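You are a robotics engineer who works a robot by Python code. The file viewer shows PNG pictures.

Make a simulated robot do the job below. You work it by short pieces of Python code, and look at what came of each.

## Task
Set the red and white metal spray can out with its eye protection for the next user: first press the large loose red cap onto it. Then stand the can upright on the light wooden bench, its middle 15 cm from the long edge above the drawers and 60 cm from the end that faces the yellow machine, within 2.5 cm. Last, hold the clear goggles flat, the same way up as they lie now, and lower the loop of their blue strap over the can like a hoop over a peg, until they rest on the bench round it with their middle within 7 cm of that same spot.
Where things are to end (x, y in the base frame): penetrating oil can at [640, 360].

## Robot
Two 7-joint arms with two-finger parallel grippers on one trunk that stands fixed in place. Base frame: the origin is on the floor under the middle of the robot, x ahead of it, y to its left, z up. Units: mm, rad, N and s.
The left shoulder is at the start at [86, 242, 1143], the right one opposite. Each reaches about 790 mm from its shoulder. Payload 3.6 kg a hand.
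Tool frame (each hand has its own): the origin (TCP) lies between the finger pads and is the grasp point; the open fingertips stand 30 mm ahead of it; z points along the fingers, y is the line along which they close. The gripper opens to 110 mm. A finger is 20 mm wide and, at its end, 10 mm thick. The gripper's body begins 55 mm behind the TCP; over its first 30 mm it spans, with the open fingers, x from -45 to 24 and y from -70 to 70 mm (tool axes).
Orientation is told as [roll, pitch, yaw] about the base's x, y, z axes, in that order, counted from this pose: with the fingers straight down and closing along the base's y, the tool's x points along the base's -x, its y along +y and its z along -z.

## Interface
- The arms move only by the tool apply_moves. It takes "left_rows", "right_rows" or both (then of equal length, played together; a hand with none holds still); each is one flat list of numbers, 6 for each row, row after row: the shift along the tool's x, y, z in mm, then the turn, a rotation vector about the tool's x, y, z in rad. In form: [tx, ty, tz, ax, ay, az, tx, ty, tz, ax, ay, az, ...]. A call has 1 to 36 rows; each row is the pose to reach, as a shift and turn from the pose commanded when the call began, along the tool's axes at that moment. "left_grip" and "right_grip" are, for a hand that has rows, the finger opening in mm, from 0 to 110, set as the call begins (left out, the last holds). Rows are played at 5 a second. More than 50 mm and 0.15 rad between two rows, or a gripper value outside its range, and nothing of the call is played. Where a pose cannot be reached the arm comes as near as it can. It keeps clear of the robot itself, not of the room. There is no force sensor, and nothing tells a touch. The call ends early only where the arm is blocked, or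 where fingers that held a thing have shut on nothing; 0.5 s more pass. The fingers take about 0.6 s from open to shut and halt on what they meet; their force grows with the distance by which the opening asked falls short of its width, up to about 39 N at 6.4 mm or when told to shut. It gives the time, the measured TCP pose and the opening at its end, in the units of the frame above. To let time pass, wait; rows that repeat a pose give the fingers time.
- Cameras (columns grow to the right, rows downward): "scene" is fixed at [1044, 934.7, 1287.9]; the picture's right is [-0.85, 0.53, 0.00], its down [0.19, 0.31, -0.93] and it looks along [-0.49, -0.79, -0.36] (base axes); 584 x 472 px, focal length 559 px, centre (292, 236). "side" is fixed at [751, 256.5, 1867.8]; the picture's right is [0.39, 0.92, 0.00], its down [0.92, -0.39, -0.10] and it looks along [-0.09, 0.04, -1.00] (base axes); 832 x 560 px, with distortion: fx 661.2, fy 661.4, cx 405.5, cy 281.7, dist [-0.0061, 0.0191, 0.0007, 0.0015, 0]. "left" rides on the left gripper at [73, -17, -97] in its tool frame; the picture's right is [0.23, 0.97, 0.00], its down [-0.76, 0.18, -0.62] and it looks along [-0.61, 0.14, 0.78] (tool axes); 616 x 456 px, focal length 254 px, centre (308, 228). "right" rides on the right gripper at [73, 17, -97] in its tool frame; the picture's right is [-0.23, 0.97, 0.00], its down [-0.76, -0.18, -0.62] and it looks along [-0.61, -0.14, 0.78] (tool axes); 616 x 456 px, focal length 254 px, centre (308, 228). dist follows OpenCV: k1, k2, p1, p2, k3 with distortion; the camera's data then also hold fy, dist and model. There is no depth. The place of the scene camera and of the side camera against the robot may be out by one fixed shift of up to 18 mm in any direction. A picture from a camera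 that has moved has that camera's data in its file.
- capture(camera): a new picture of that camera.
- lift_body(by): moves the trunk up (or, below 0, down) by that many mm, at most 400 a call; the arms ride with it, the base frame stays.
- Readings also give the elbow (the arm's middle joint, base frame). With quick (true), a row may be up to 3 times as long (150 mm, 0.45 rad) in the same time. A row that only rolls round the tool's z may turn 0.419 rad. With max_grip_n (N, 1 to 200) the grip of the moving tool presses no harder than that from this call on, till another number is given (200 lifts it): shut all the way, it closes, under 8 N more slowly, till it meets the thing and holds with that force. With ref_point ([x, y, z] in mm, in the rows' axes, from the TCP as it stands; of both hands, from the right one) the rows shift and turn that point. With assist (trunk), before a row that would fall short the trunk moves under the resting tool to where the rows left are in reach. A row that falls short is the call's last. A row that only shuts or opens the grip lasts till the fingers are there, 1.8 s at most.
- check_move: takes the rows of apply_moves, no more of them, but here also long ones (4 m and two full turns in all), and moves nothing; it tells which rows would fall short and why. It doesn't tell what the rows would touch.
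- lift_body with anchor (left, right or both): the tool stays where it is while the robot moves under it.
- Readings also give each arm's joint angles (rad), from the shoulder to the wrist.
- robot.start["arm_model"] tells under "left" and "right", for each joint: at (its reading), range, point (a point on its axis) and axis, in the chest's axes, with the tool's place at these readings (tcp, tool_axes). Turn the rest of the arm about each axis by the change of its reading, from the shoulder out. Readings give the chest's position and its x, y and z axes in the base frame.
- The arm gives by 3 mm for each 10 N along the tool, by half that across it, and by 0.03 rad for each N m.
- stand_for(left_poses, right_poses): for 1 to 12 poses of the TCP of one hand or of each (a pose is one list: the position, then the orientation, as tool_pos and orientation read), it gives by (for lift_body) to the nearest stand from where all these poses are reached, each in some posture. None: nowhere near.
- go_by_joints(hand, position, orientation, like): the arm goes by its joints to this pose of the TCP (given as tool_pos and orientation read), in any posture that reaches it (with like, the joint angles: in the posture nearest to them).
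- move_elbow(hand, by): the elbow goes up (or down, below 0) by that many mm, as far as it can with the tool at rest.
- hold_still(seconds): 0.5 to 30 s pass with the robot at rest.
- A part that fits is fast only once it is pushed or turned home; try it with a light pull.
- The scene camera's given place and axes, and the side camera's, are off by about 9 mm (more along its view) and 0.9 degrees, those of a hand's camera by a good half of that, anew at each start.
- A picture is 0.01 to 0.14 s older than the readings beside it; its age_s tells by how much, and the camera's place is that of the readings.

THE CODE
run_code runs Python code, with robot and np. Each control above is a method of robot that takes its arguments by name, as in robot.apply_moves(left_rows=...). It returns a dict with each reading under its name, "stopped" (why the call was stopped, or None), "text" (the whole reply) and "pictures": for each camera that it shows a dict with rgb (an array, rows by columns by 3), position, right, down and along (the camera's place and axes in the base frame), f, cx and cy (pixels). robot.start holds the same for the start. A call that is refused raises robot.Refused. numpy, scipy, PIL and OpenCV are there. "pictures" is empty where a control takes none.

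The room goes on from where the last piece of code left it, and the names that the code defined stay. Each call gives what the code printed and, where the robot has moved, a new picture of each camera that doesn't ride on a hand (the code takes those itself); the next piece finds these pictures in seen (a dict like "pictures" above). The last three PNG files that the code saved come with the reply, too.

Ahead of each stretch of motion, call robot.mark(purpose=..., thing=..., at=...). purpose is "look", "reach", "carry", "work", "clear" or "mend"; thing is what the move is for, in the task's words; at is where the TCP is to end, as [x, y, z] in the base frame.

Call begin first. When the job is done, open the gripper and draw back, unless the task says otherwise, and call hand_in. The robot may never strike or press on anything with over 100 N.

Request:
begin()

```text
The code runs in /workdir/runs/start0.
clock: 0.0
left_tool_pos: [383.1, 422.1, 1157.5]
left_orientation: [0.001, 0.0, 0.002]
left_gripper_width: 110.1
left_joint angles: [0.272, 2.29, 0.051, 1.874, 2.861, -1.799, 0.826]
left_elbow: [97.4, 477.2, 1350.1]
right_tool_pos: [475.0, 4.8, 1113.8]
right_orientation: [-0.001, 0.003, -0.001]
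right_gripper_width: 110.1
right_joint angles: [2.225, 0.161, -1.669, 1.456, -1.752, 1.963, -2.505]
right_elbow: [366.5, -262.6, 1284.3]
trunk travel left (down, up): [-260.0, 503.0]
chest position: [66.9, -2.0, 1146.9]
chest axes: [[0.9825, 0.0004, -0.1862], [-0.0004, 1.0, -0.0002], [0.1862, 0.0003, 0.9825]]
at 0 s; pictures: scene, side
```

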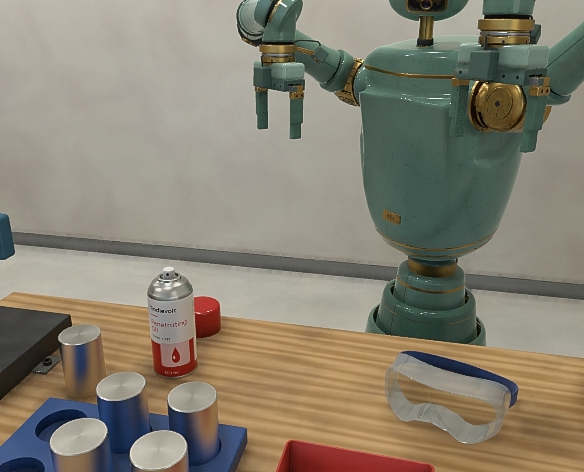

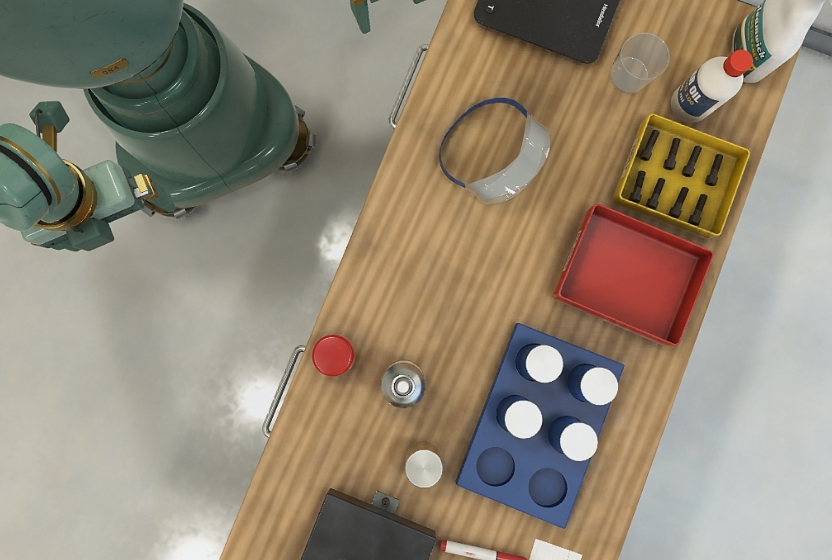

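```python
from PIL import Image
import cv2
print(robot.start.keys())
print({k:(v if k!='rgb' else v.shape) for k,v in robot.start['pictures']['side'].items()})
print({k:(v if k!='rgb' else v.shape) for k,v in robot.start['pictures']['scene'].items()})
print(robot.start['arm_model'])
L=robot.capture(camera='left');R=robot.capture(camera='right')
print(L['text'])
Image.fromarray(L['pictures']['left']['rgb']).save('l.png');Image.fromarray(R['pictures']['right']['rgb']).save('r.png')
S0=robot.start['pictures']
Image.fromarray(S0['side']['rgb']).resize((1664,1120),Image.LANCZOS).save('s.png')
```

```text
dict_keys(['stopped', 'text', 'clock', 'left_tool_pos', 'left_orientation', 'left_gripper_width', 'left_joint angles', 'left_elbow', 'right_tool_pos', 'right_orientation', 'right_gripper_width', 'right_joint angles', 'right_elbow', 'trunk travel left (down, up)', 'chest position', 'chest axes', 'pictures', 'arm_model'])
{'position': array([ 751. ,  256.5, 1867.8]), 'right': array([0.3928, 0.9196, 0.    ]), 'down': array([ 0.9153, -0.391 , -0.0966]), 'along': array([-0.0888,  0.0379, -0.9953]), 'f': 661.2, 'cx': 405.5, 'cy': 281.7, 'fy': 661.4, 'dist': array([-0.0061,  0.0191,  0.0007,  0.0015,  0.    ]), 'model': 'radial', 'age_s': 0.096, 'rgb': (560, 832, 3)}
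{'position': array([1044. ,  934.7, 1287.9]), 'right': array([-0.8502,  0.5265,  0.    ]), 'down': array([ 0.189 ,  0.3052, -0.9333]), 'along': array([-0.4914, -0.7935, -0.359 ]), 'f': 559.3, 'cx': 292.0, 'cy': 236.0, 'age_s': 0.118, 'rgb': (472, 584, 3)}
{'left': {'at': [0.27192, 2.2897, 0.05044, 1.87483, 2.8599, -1.80013, 0.82484], 'range': [[-1.15192, 2.96706], [-0.40143, 2.56563], [-2.56563, 2.56563], [0.03491, 2.51327], [-2.86234, 2.86234], [-2.86234, 2.86234], [-3.00197, 3.00197]], 'point': [[19.4, 173.5, 0.2], [19.4, 241.5, 0.2], [2.8, 311.9, 59.6], [-8.2, 475.3, 207.1], [83.8, 472.2, 236.7], [272.0, 421.9, 256.6], [282.2, 421.9, 202.5]], 'axis': [[0.0, -1.0, -0.0002], [0.9631, 0.0, 0.2691], [0.1772, -0.7524, -0.6344], [0.2508, 0.6578, -0.7102], [-0.9611, 0.257, -0.1013], [-0.7172, -0.589, 0.3723], [-0.1868, -0.0007, 0.9824]], 'slides': [False, False, False, False, False, False, False], 'tcp': [307.5, 422.0, 69.9], 'tool_axes': [[-0.9824, -0.0015, -0.1868], [-0.0016, 1.0, 0.0004], [0.1868, 0.0007, -0.9824]]}, 'right': {'at': [2.22529, 0.16109, -1.66888, 1.45508, -1.75266, 1.96297, -2.50507], 'range': [[-1.15192, 2.96706], [-0.40143, 2.56563], [-2.56563, 2.56563], [0.03491, 2.51327], [-2.86234, 2.86234], [-2.86234, 2.86234], [-3.00197, 3.00197]], 'point': [[19.4, -173.9, 0.1], [19.4, -241.9, 0.1], [92.6, -256.9, 56.4], [269.0, -263.4, 188.3], [316.4, -183.1, 213.9], [370.4, 4.3, 231.3], [380.6, 4.3, 177.3]], 'axis': [[0.0, -1.0, -0.0002], [0.6092, 0.0002, -0.793], [0.7828, -0.1606, 0.6013], [-0.5938, 0.0965, 0.7988], [0.2754, 0.9572, 0.0891], [-0.4132, 0.6961, -0.5872], [0.1858, -0.0001, -0.9826]], 'slides': [False, False, False, False, False, False, False], 'tcp': [405.7, 4.3, 44.6], 'tool_axes': [[-0.9826, -0.0004, -0.1858], [-0.0004, 1.0, -0.0001], [0.1858, -0.0001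, -0.9826]]}}
taken
at 0 s; pictures: l.png, r.png, s.png
```

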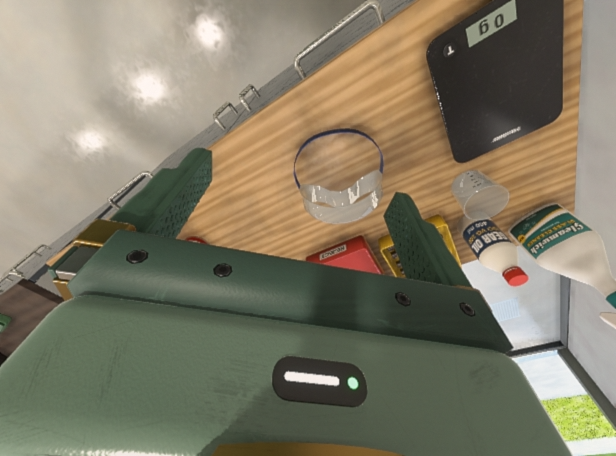

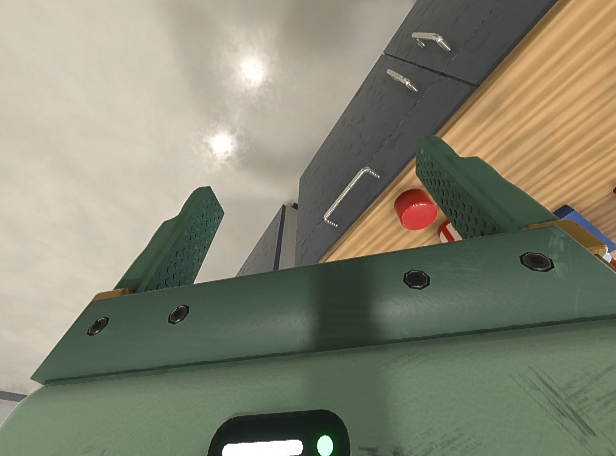

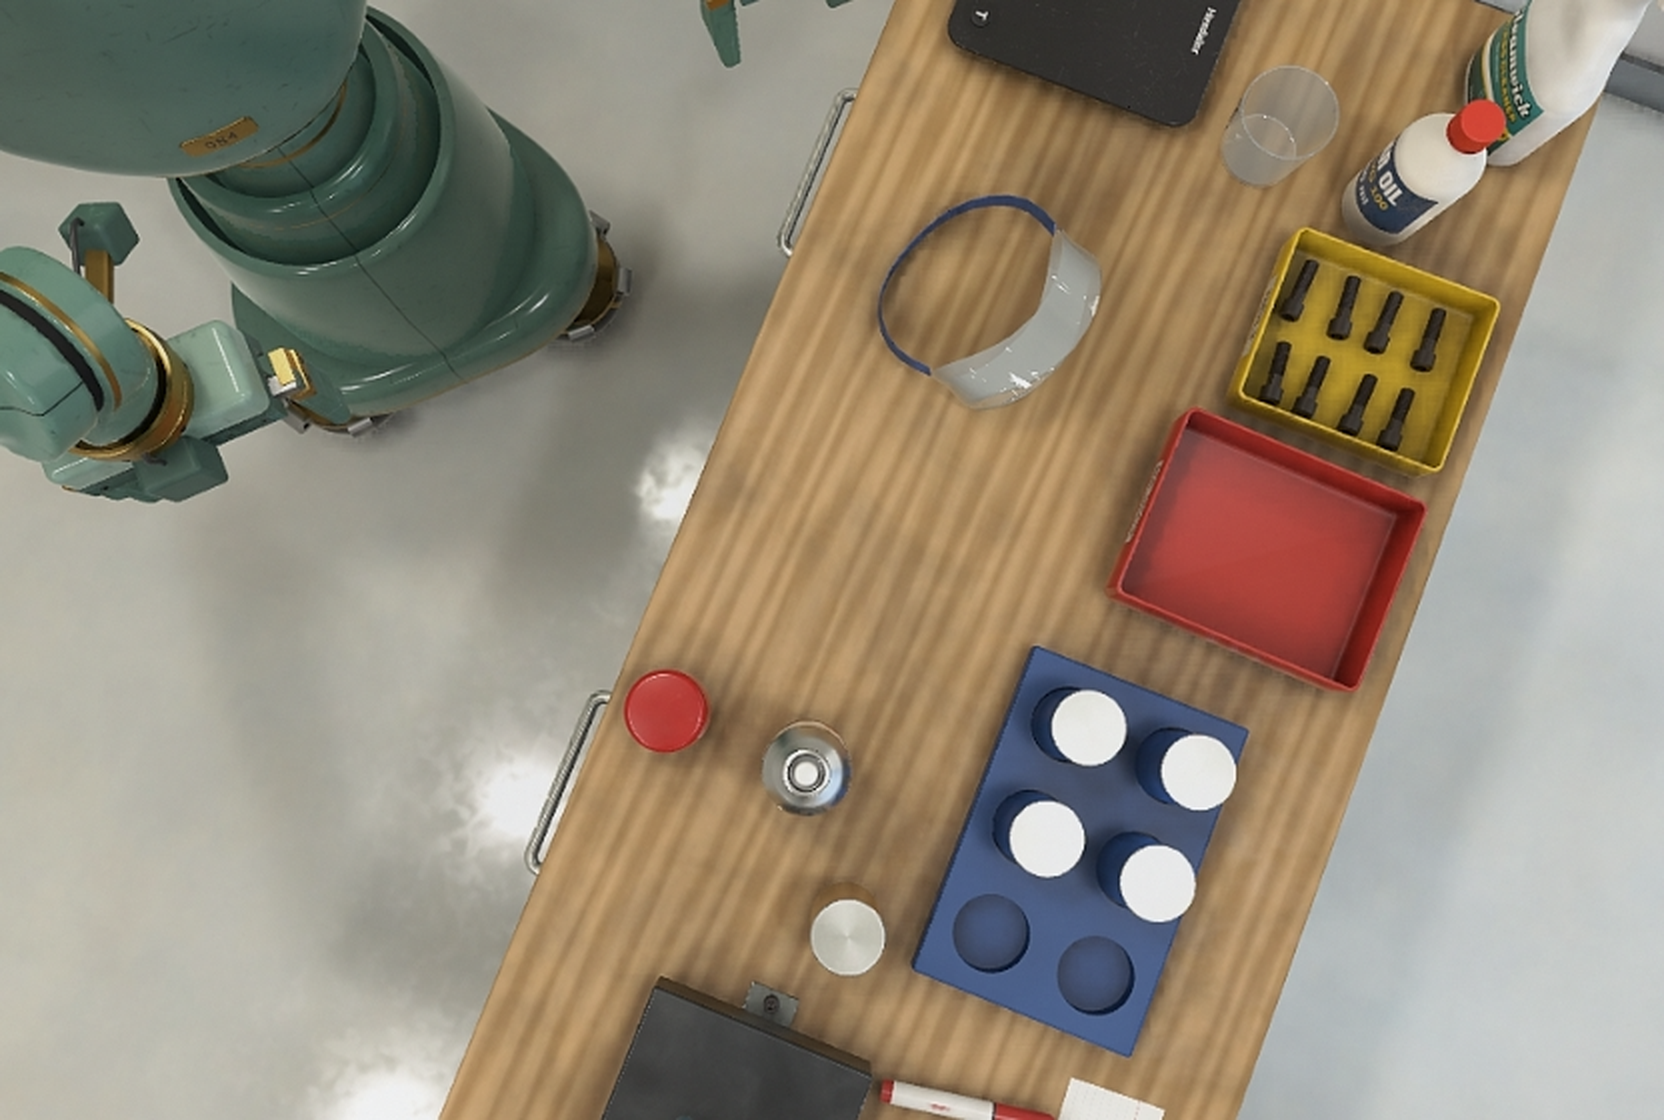

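```python
from scipy.spatial.transform import Rotation as Rot
from scipy.optimize import least_squares
np.set_printoptions(precision=3,suppress=True)
L0=L['pictures']['left'];R0=R['pictures']['right']
def ray(c,u,v):
    if 'dist' in c and c['dist'] is not None:
        K=np.array([[c['f'],0,c['cx']],[0,c.get('fy',c['f']),c['cy']],[0,0,1]])
        x,y=cv2.undistortPoints(np.array([[[u,v]]],float),K,np.array(c['dist']))[0,0]
    else: x,y=(u-c['cx'])/c['f'],(v-c['cy'])/c['f']
    d=x*np.array(c['right'])+y*np.array(c['down'])+np.array(c['along'])
    return np.array(c['position'],float),d/np.linalg.norm(d)
def proj(c,P):
    P=np.atleast_2d(P)-np.array(c['position'])
    M=np.array([c['right'],c['down'],c['along']]).T
    Q=P@np.linalg.inv(M).T
    x=Q[:,0]/Q[:,2];y=Q[:,1]/Q[:,2]
    if 'dist' in c and c['dist'] is not None:
        k1,k2,p1,p2,k3=c['dist'];r2=x*x+y*y;k=1+k1*r2+k2*r2**2+k3*r2**3
        x,y=x*k+2*p1*x*y+p2*(r2+2*x*x),y*k+p1*(r2+2*y*y)+2*p2*x*y
    return np.stack([x*c['f']+c['cx'],y*c.get('fy',c['f'])+c['cy']],1)
def onz(c,u,v,z):
    o,d=ray(c,u,v);return o+d*(z-o[2])/d[2]
def tri(*obs):
    A=np.zeros((3,3));b=np.zeros(3);rs=[]
    for c,u,v in obs:
        o,d=ray(c,u,v);M=np.eye(3)-np.outer(d,d);A+=M;b+=M@o;rs.append((o,M))
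    p=np.linalg.solve(A,b)
    return p,[round(float(np.linalg.norm(M@(p-o))),1) for o,M in rs]
from PIL import ImageDraw
def crop(c,x0,y0,x1,y1,s,name=None,pts=None,grid=10):
    im=Image.fromarray(c['rgb']).crop((x0,y0,x1,y1)).resize(((x1-x0)*s,(y1-y0)*s),Image.BICUBIC)
    d=ImageDraw.Draw(im)
    for x in range((x0//grid+1)*grid,x1,grid):
        X=(x-x0+.5)*s; d.line([X,0,X,6],fill=(255,255,0)); d.text((X-8,7),str(x),fill=(255,255,0))
    for y in range((y0//grid+1)*grid,y1,grid):
        Y=(y-y0+.5)*s; d.line([0,Y,6,Y],fill=(255,255,0)); d.text((8,Y-5),str(y),fill=(255,255,0))
    if pts is not None:
        for u,v in pts:
            X=(u-x0+.5)*s;Y=(v-y0+.5)*s; d.ellipse([X-1,Y-1,X+1,Y+1],fill=(0,255,0))
    if name: im.save(name)
    return im
crop(S0['scene'],130,255,240,390,8,'a.png')
crop(S0['side'],300,320,440,420,8,'b.png')
crop(S0['scene'],370,335,530,455,7,'c.png')
print(L0['position'],R0['position'])
```

```text
[ 309.9  404.1 1256.3] [ 402.1   21.8 1211.4]
at 0 s; pictures: a.png, b.png, c.png
```

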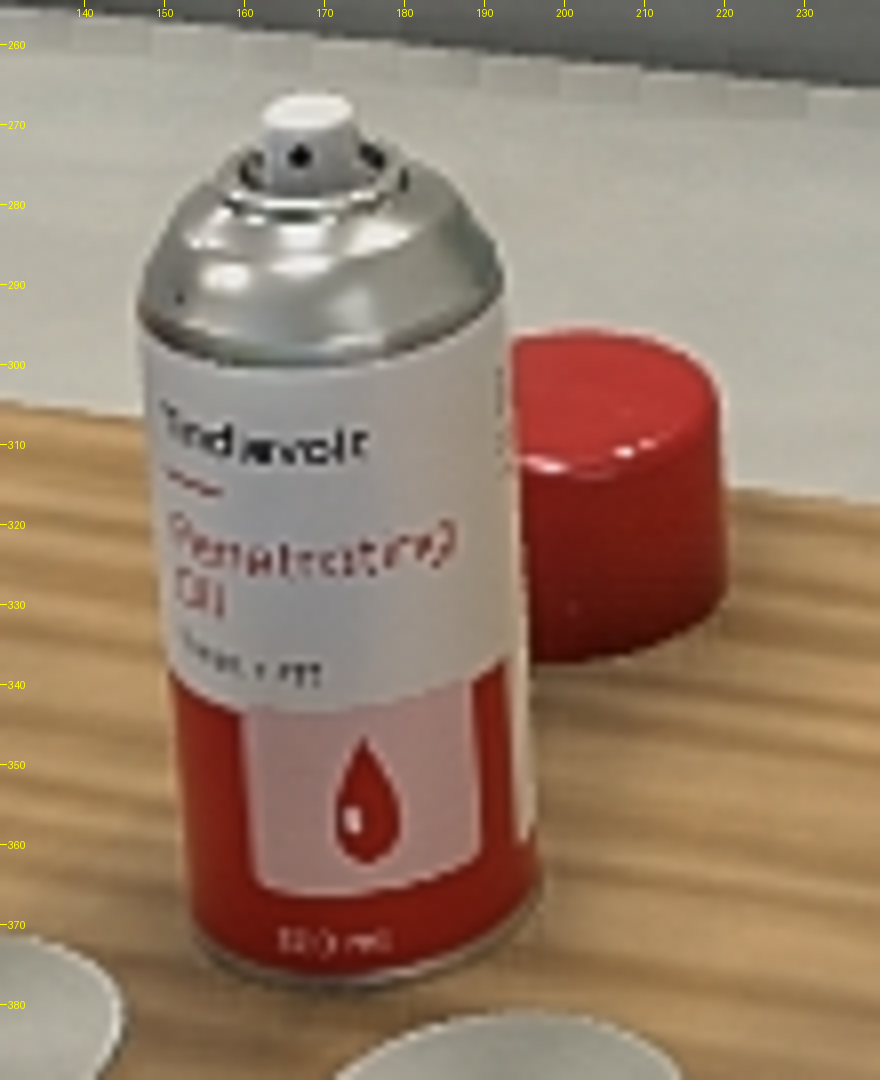

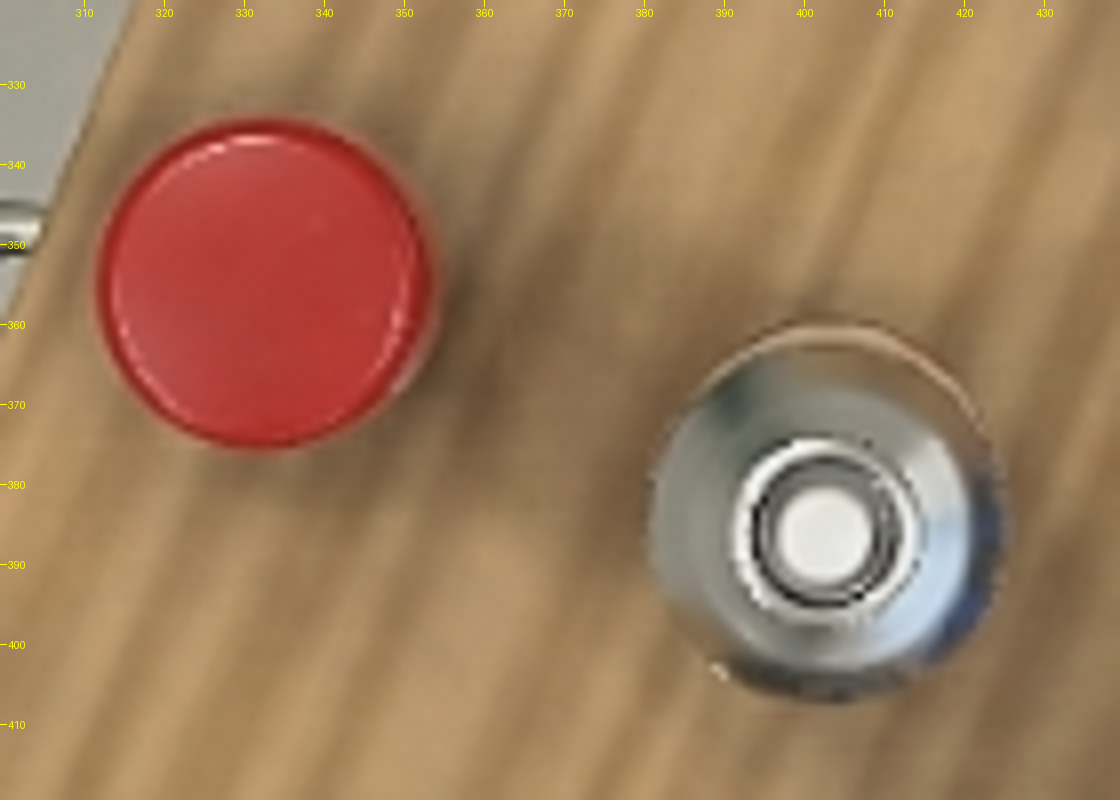

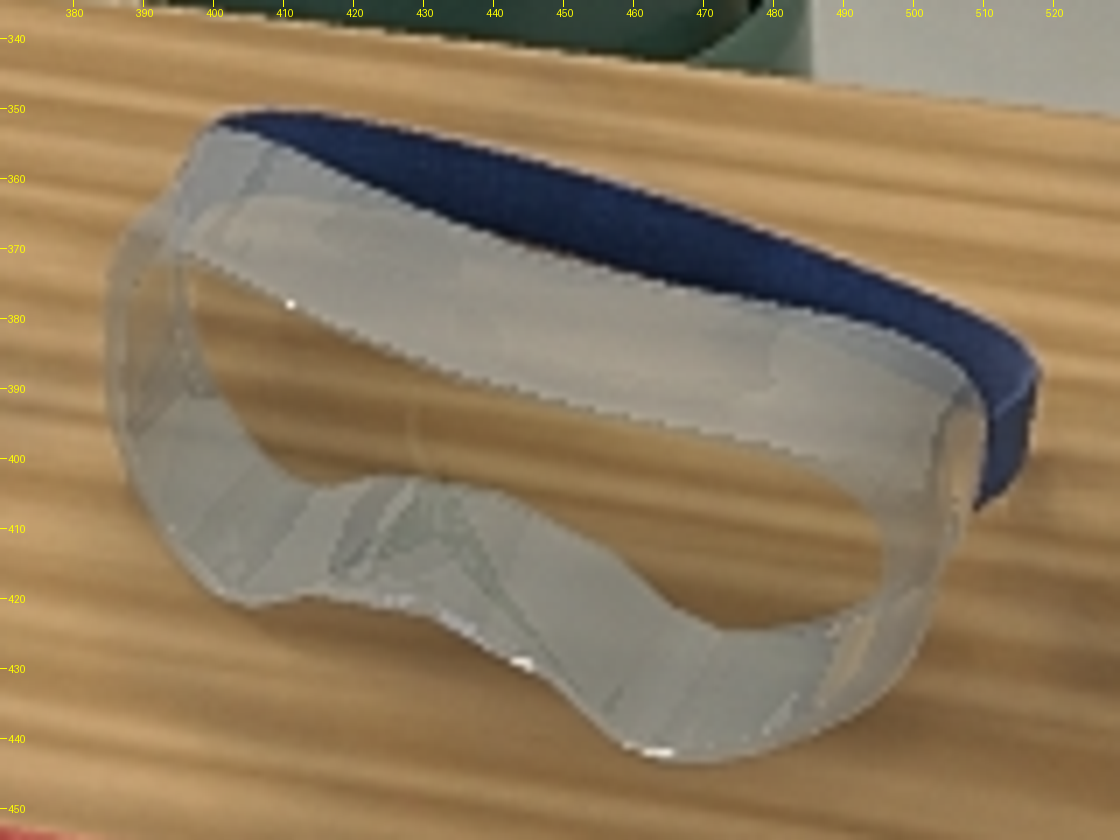

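```python
sc,sd=S0['scene'],S0['side']
print('nozzle top',tri((sc,168,268.3),(sd,402.5,386.3)))
print('cap top',tri((sc,200.5,304.5),(sd,332.2,355.3)))
print('cap top',tri((sc,200.5,304.5),(sd,332.2,355.3),(R0,413,203)))
print('blue corner',tri((sc,247,429),(sd,517,323.5)))
print('blue corner2',tri((sc,49.5,397.5),(sd,457,484)))
print('red corner',tri((sc,289,440.5),(sd,555,297)))
print('cyl top',tri((sc,80,334),(sd,424,468.5)))
print('cyl top',tri((sc,192.5,395),(sd,544.5,364)))
print('cyl top',tri((sc,120.5,386),(sd,523.5,419.5)))
crop(sd,425,85,565,215,8,'a.png')
crop(L0,280,115,400,235,8,'b.png')
crop(R0,370,160,480,260,8,'c.png')
```

```text
nozzle top (array([806.019, 228.946, 959.979]), [6.8, 6.8])
cap top (array([726.887, 143.955, 841.892]), [7.5, 7.5])
cap top (array([715.39 , 142.835, 825.363]), [21.7, 4.5, 23.4])
blue corner (array([792.172, 431.064, 816.767]), [4.7, 4.7])
blue corner2 (array([985.634, 244.373, 820.337]), [8.2, 8.2])
red corner (array([775.017, 498.803, 841.145]), [2.6, 2.6])
cyl top (array([932.005, 209.577, 882.425]), [7.1, 7.1])
cyl top (array([859.121, 431.307, 893.838]), [4.5, 4.5])
cyl top (array([921.753, 370.606, 892.317]), [5.9, 5.9])
at 0 s; pictures: a.png, b.png, c.png
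```

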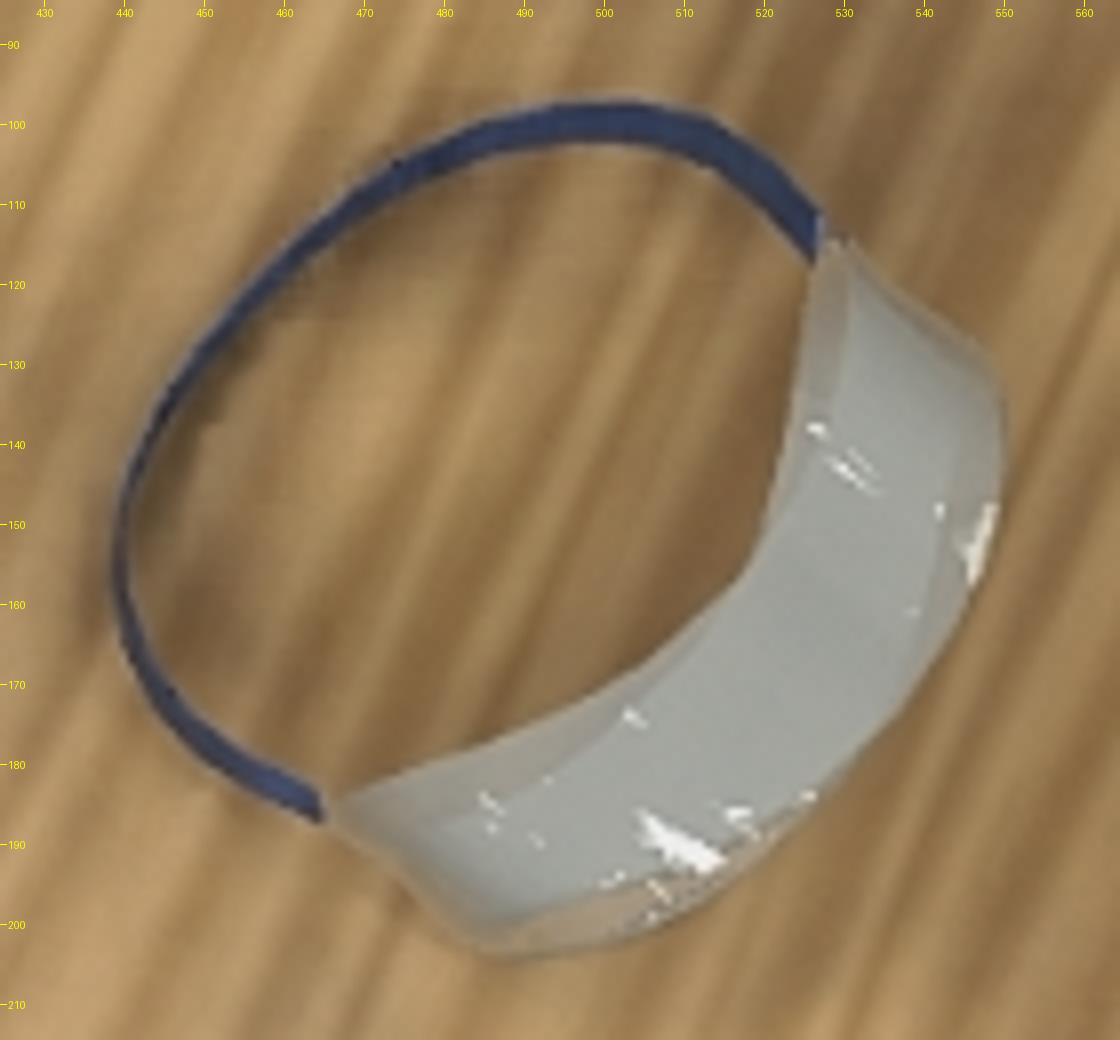

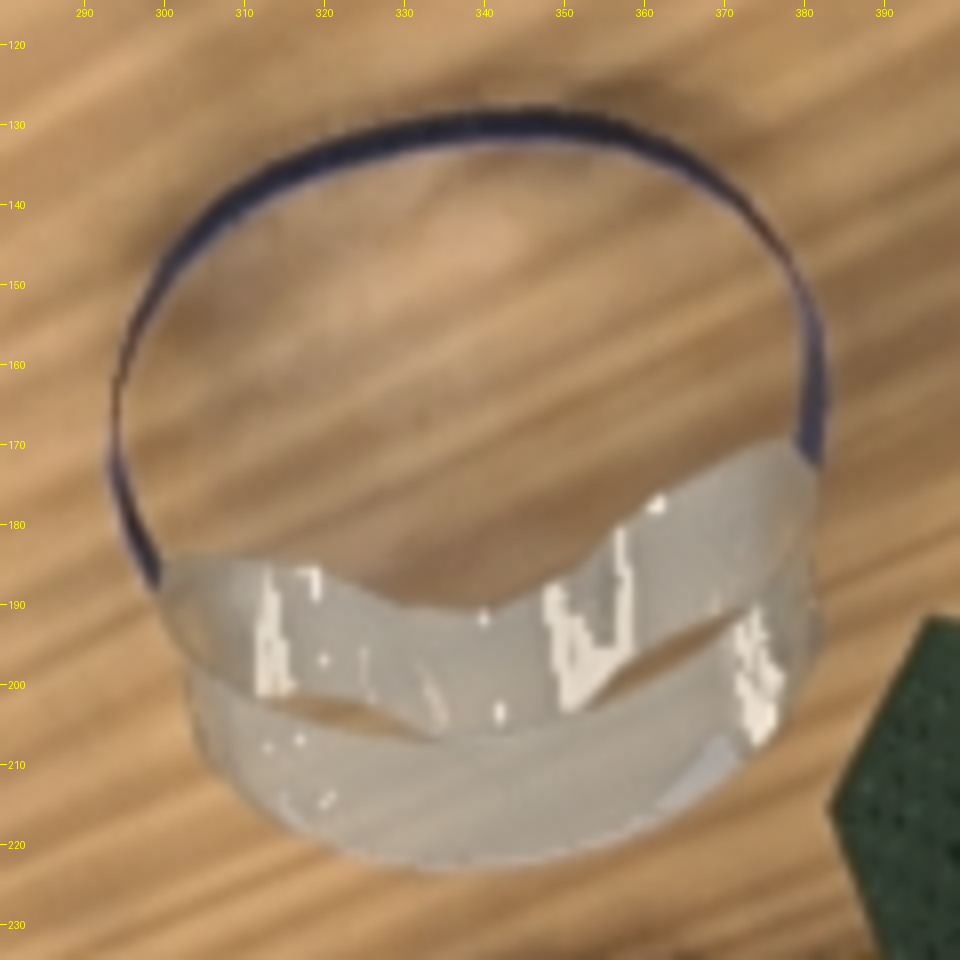

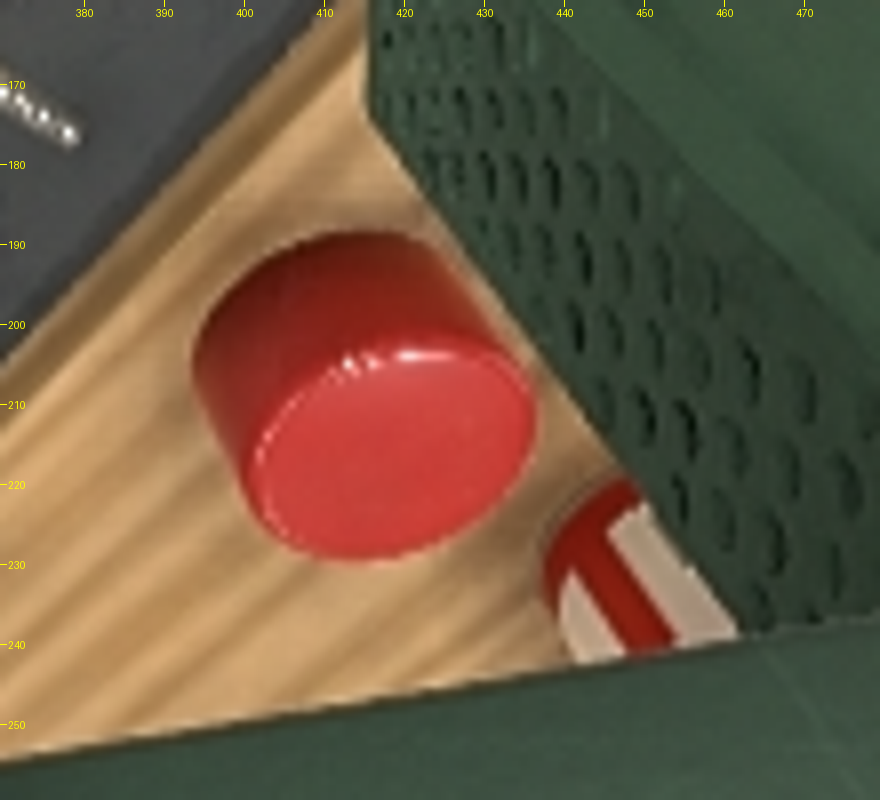

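```python
a=crop(sc,240,70,320,150,7); b=crop(sc,440,80,560,160,7); c=crop(sd,330,0,450,50,7)
im=Image.new('RGB',(1400,920)); im.paste(a,(0,0)); im.paste(b,(560,0)); im.paste(c,(0,565)); im.save('a.png')
crop(L0,280,0,616,300,4,'b.png',grid=20)
crop(sd,460,0,832,360,4,'c.png',grid=20)
```

```text
at 0 s; pictures: a.png, b.png, c.png
```

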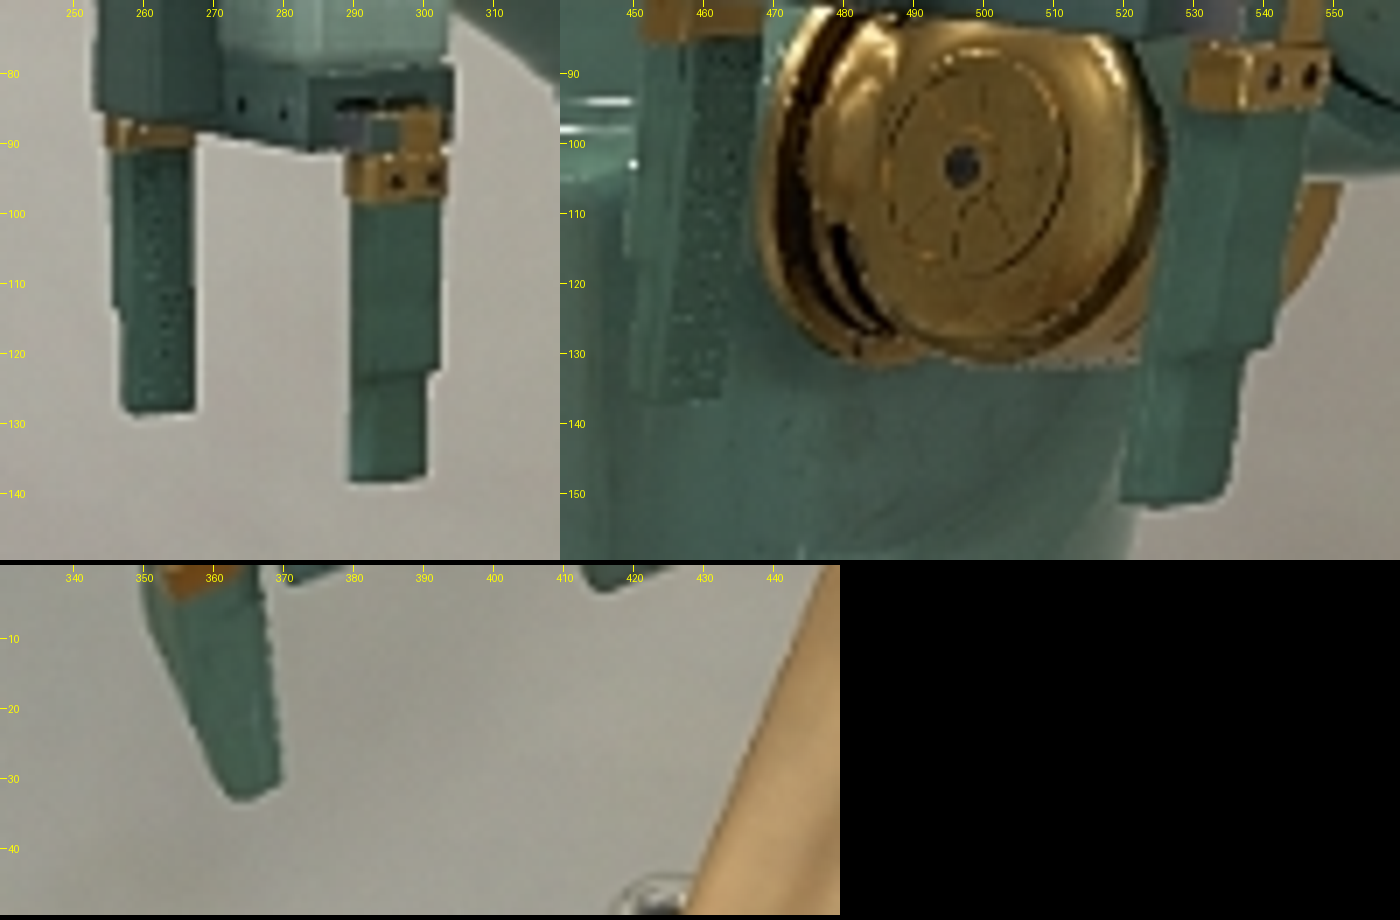

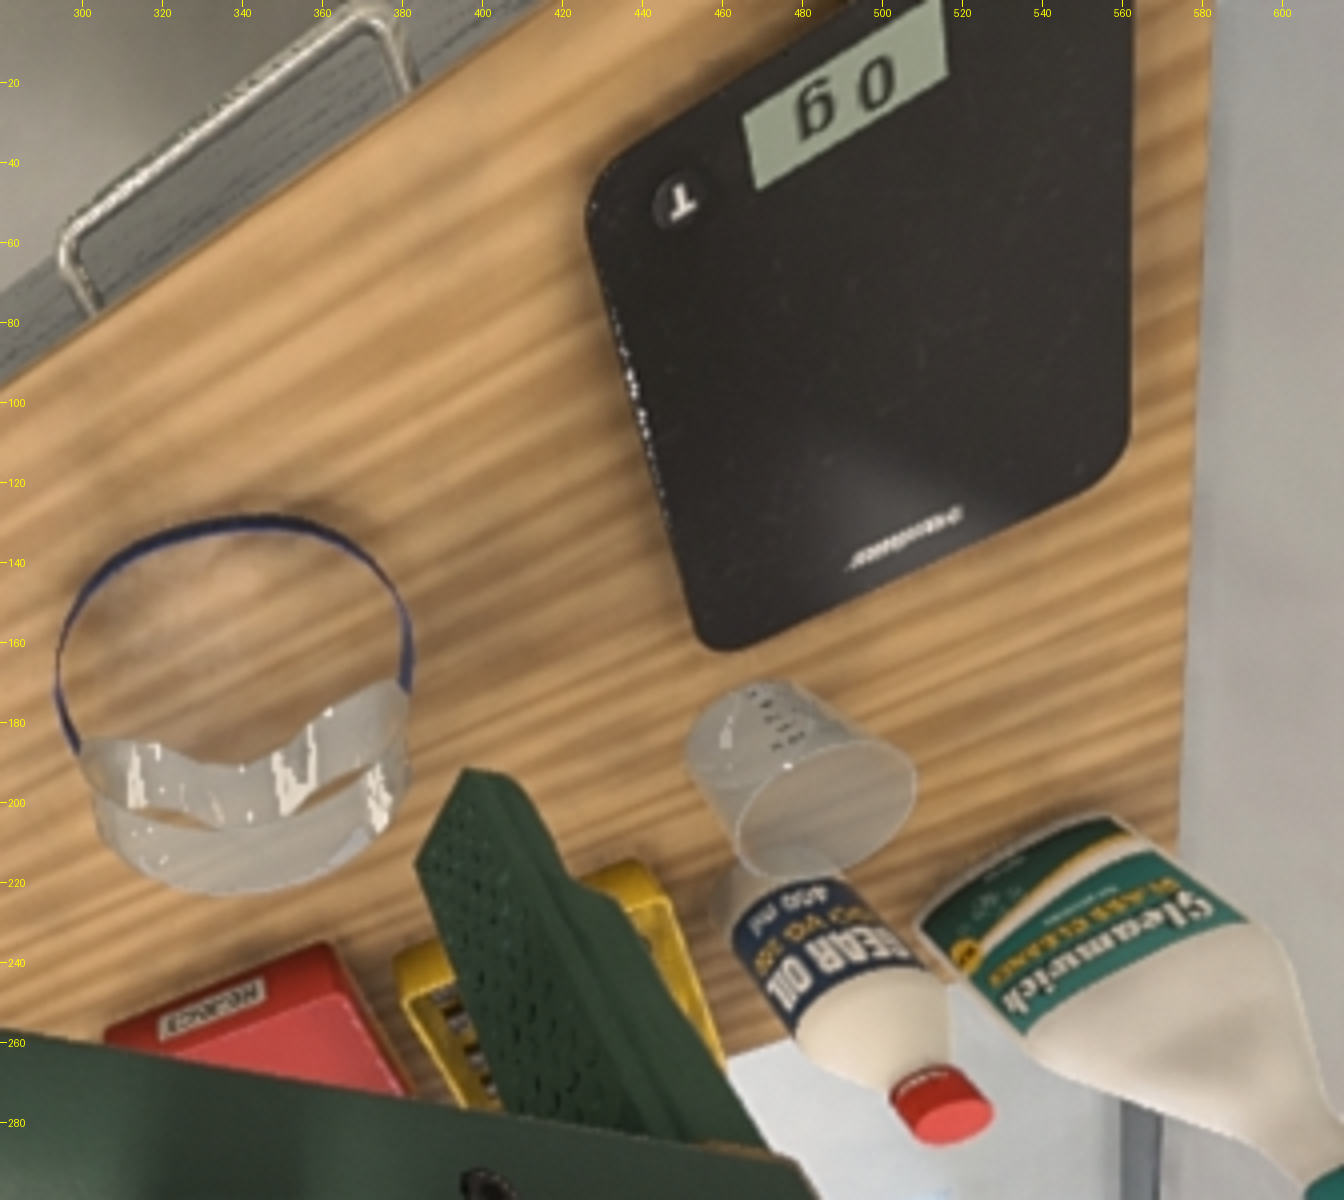

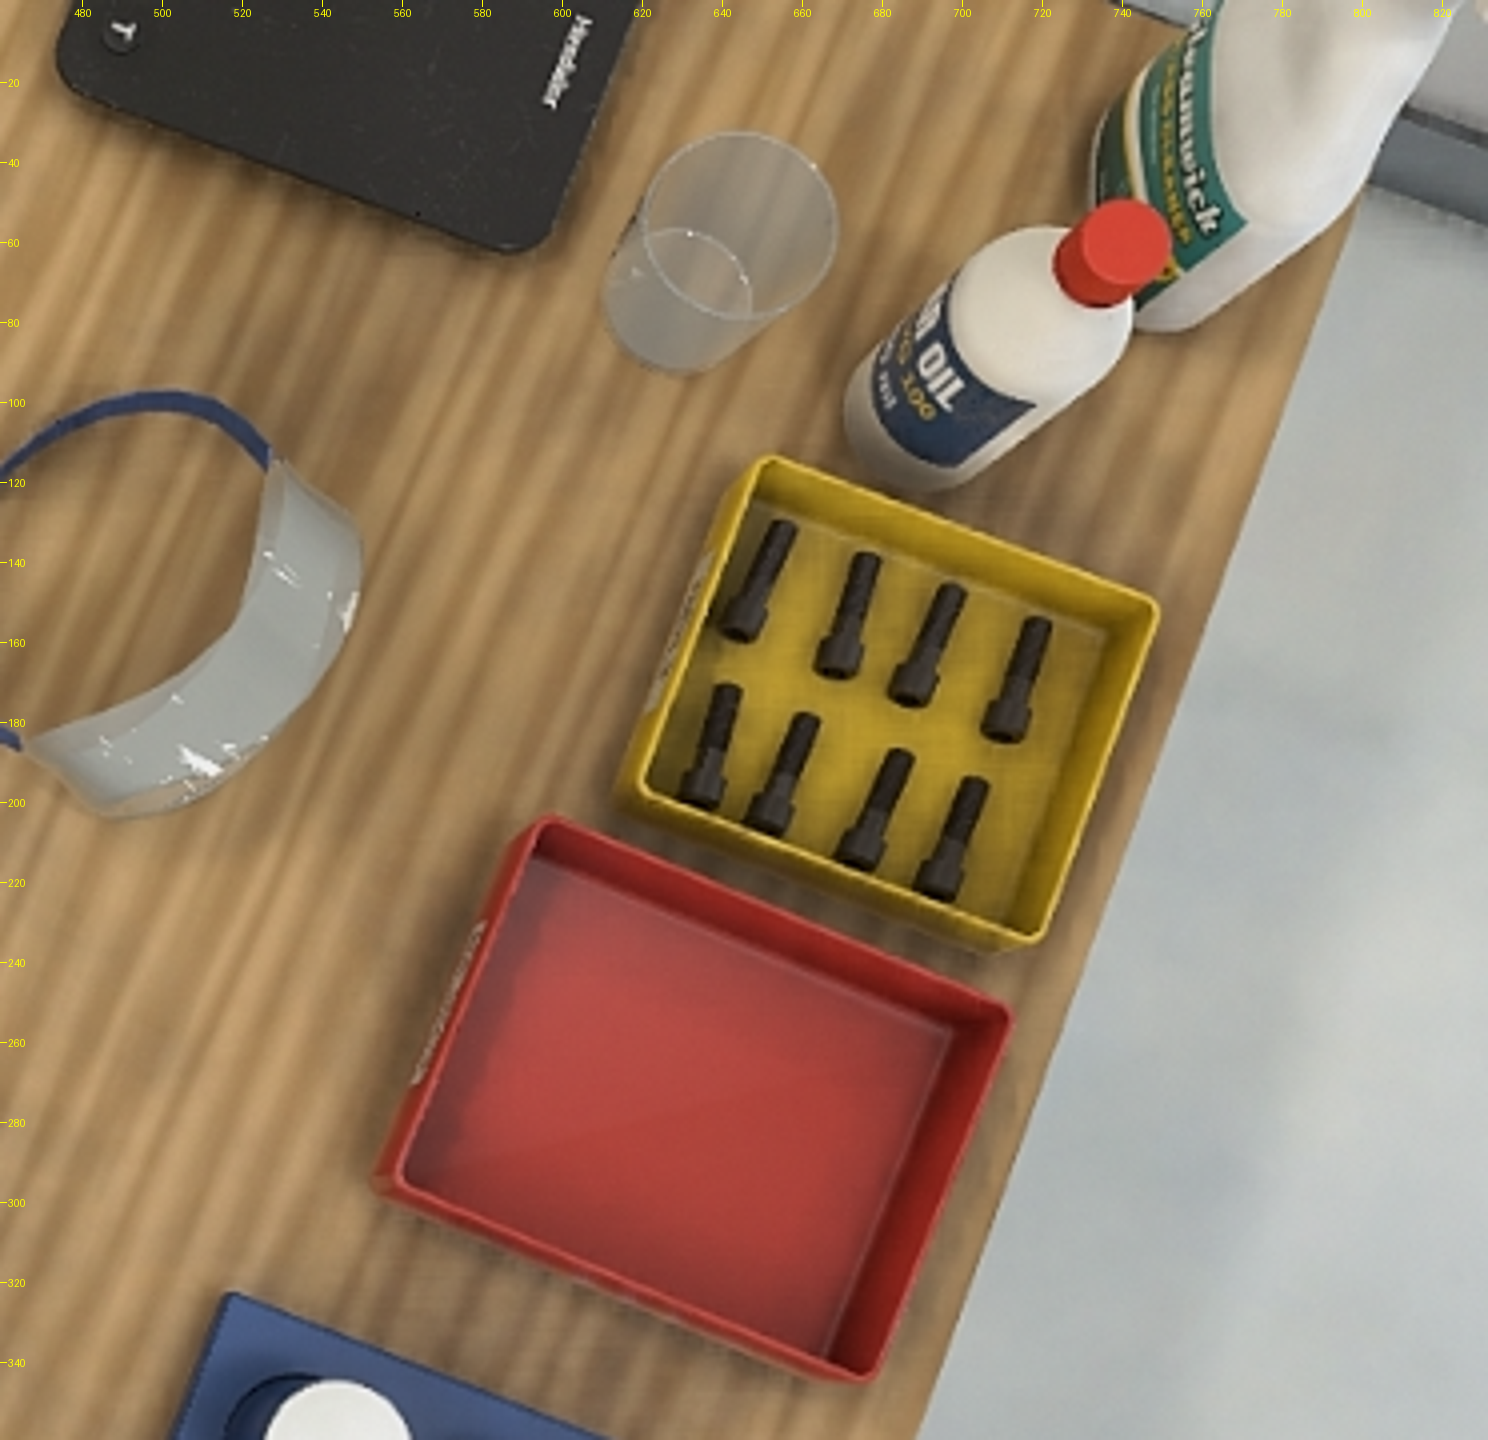

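```python
R_DOWN=np.diag([-1.,1,-1])
def Rtool(o): return Rot.from_euler('xyz',o).as_matrix()@R_DOWN
def ori(Rm): return Rot.from_matrix(Rm@R_DOWN.T).as_euler('xyz')
def pose(r,h): return np.array(r[h+'_tool_pos'],float),Rtool(r[h+'_orientation'])
st=robot.start
def tips(r,h):
    p,Rm=pose(r,h);w=r[h+'_gripper_width']/2
    return np.array([p+Rm@np.array([x,s*(w+t),30]) for s in(-1,1) for t in (0,10) for x in(-10,10)])
TL,TR=tips(st,'left'),tips(st,'right')
print(proj(sc,TR),proj(sc,TL),proj(sd,TL),proj(sd,TR),proj(L0,TL),proj(R0,TR),sep='\n')
a=crop(sc,240,70,320,150,7,pts=proj(sc,TR)); b=crop(sc,440,80,560,160,7,pts=proj(sc,TL)); c=crop(sd,330,0,450,50,7,pts=proj(sd,TL))
im=Image.new('RGB',(1400,920)); im.paste(a,(0,0)); im.paste(b,(560,0)); im.paste(c,(0,565)); im.save('a.png')
im=Image.new('RGB',(1280,1280))
im.paste(crop(L0,160,130,240,210,8,pts=proj(L0,TL)),(0,0));im.paste(crop(L0,360,170,440,250,8,pts=proj(L0,TL)),(640,0))
im.paste(crop(R0,170,170,250,250,8,pts=proj(R0,TR)),(0,640));im.paste(crop(R0,390,120,470,200,8,pts=proj(R0,TR)),(640,640));im.save('b.png')
print(L.keys())
```

```text
[[270.6   129.125]
 [279.135 128.163]
 [268.165 128.364]
 [276.662 127.415]
 [299.862 138.265]
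 [308.834 137.138]
 [302.765 139.171]
 [311.778 138.027]]
[[463.914 137.021]
 [473.229 135.654]
 [458.748 135.926]
 [468.036 134.585]
 [528.104 150.626]
 [537.659 148.921]
 [534.692 152.022]
 [544.262 150.281]]
[[372.478  25.988]
 [365.846  11.001]
 [364.606  29.231]
 [357.99   14.23 ]
 [458.707  -9.526]
 [451.907 -24.366]
 [466.499 -12.735]
 [459.685 -27.563]]
[[ 83.686 241.847]
 [ 77.886 226.71 ]
 [ 75.87  245.083]
 [ 70.082 229.931]
 [169.186 206.421]
 [163.242 191.443]
 [176.906 203.221]
 [170.948 188.257]]
[[211.965 187.298]
 [211.91  154.663]
 [193.906 183.762]
 [192.198 150.457]
 [389.969 222.152]
 [404.359 195.733]
 [404.457 224.988]
 [419.877 199.045]]
[[226.401 222.048]
 [211.894 195.46 ]
 [211.782 224.898]
 [196.219 198.792]
 [406.093 187.019]
 [406.43  154.109]
 [424.333 183.463]
 [426.37  149.87 ]]
dict_keys(['stopped', 'text', 'taken', 'pictures'])
at 0 s; pictures: a.png, b.png
```

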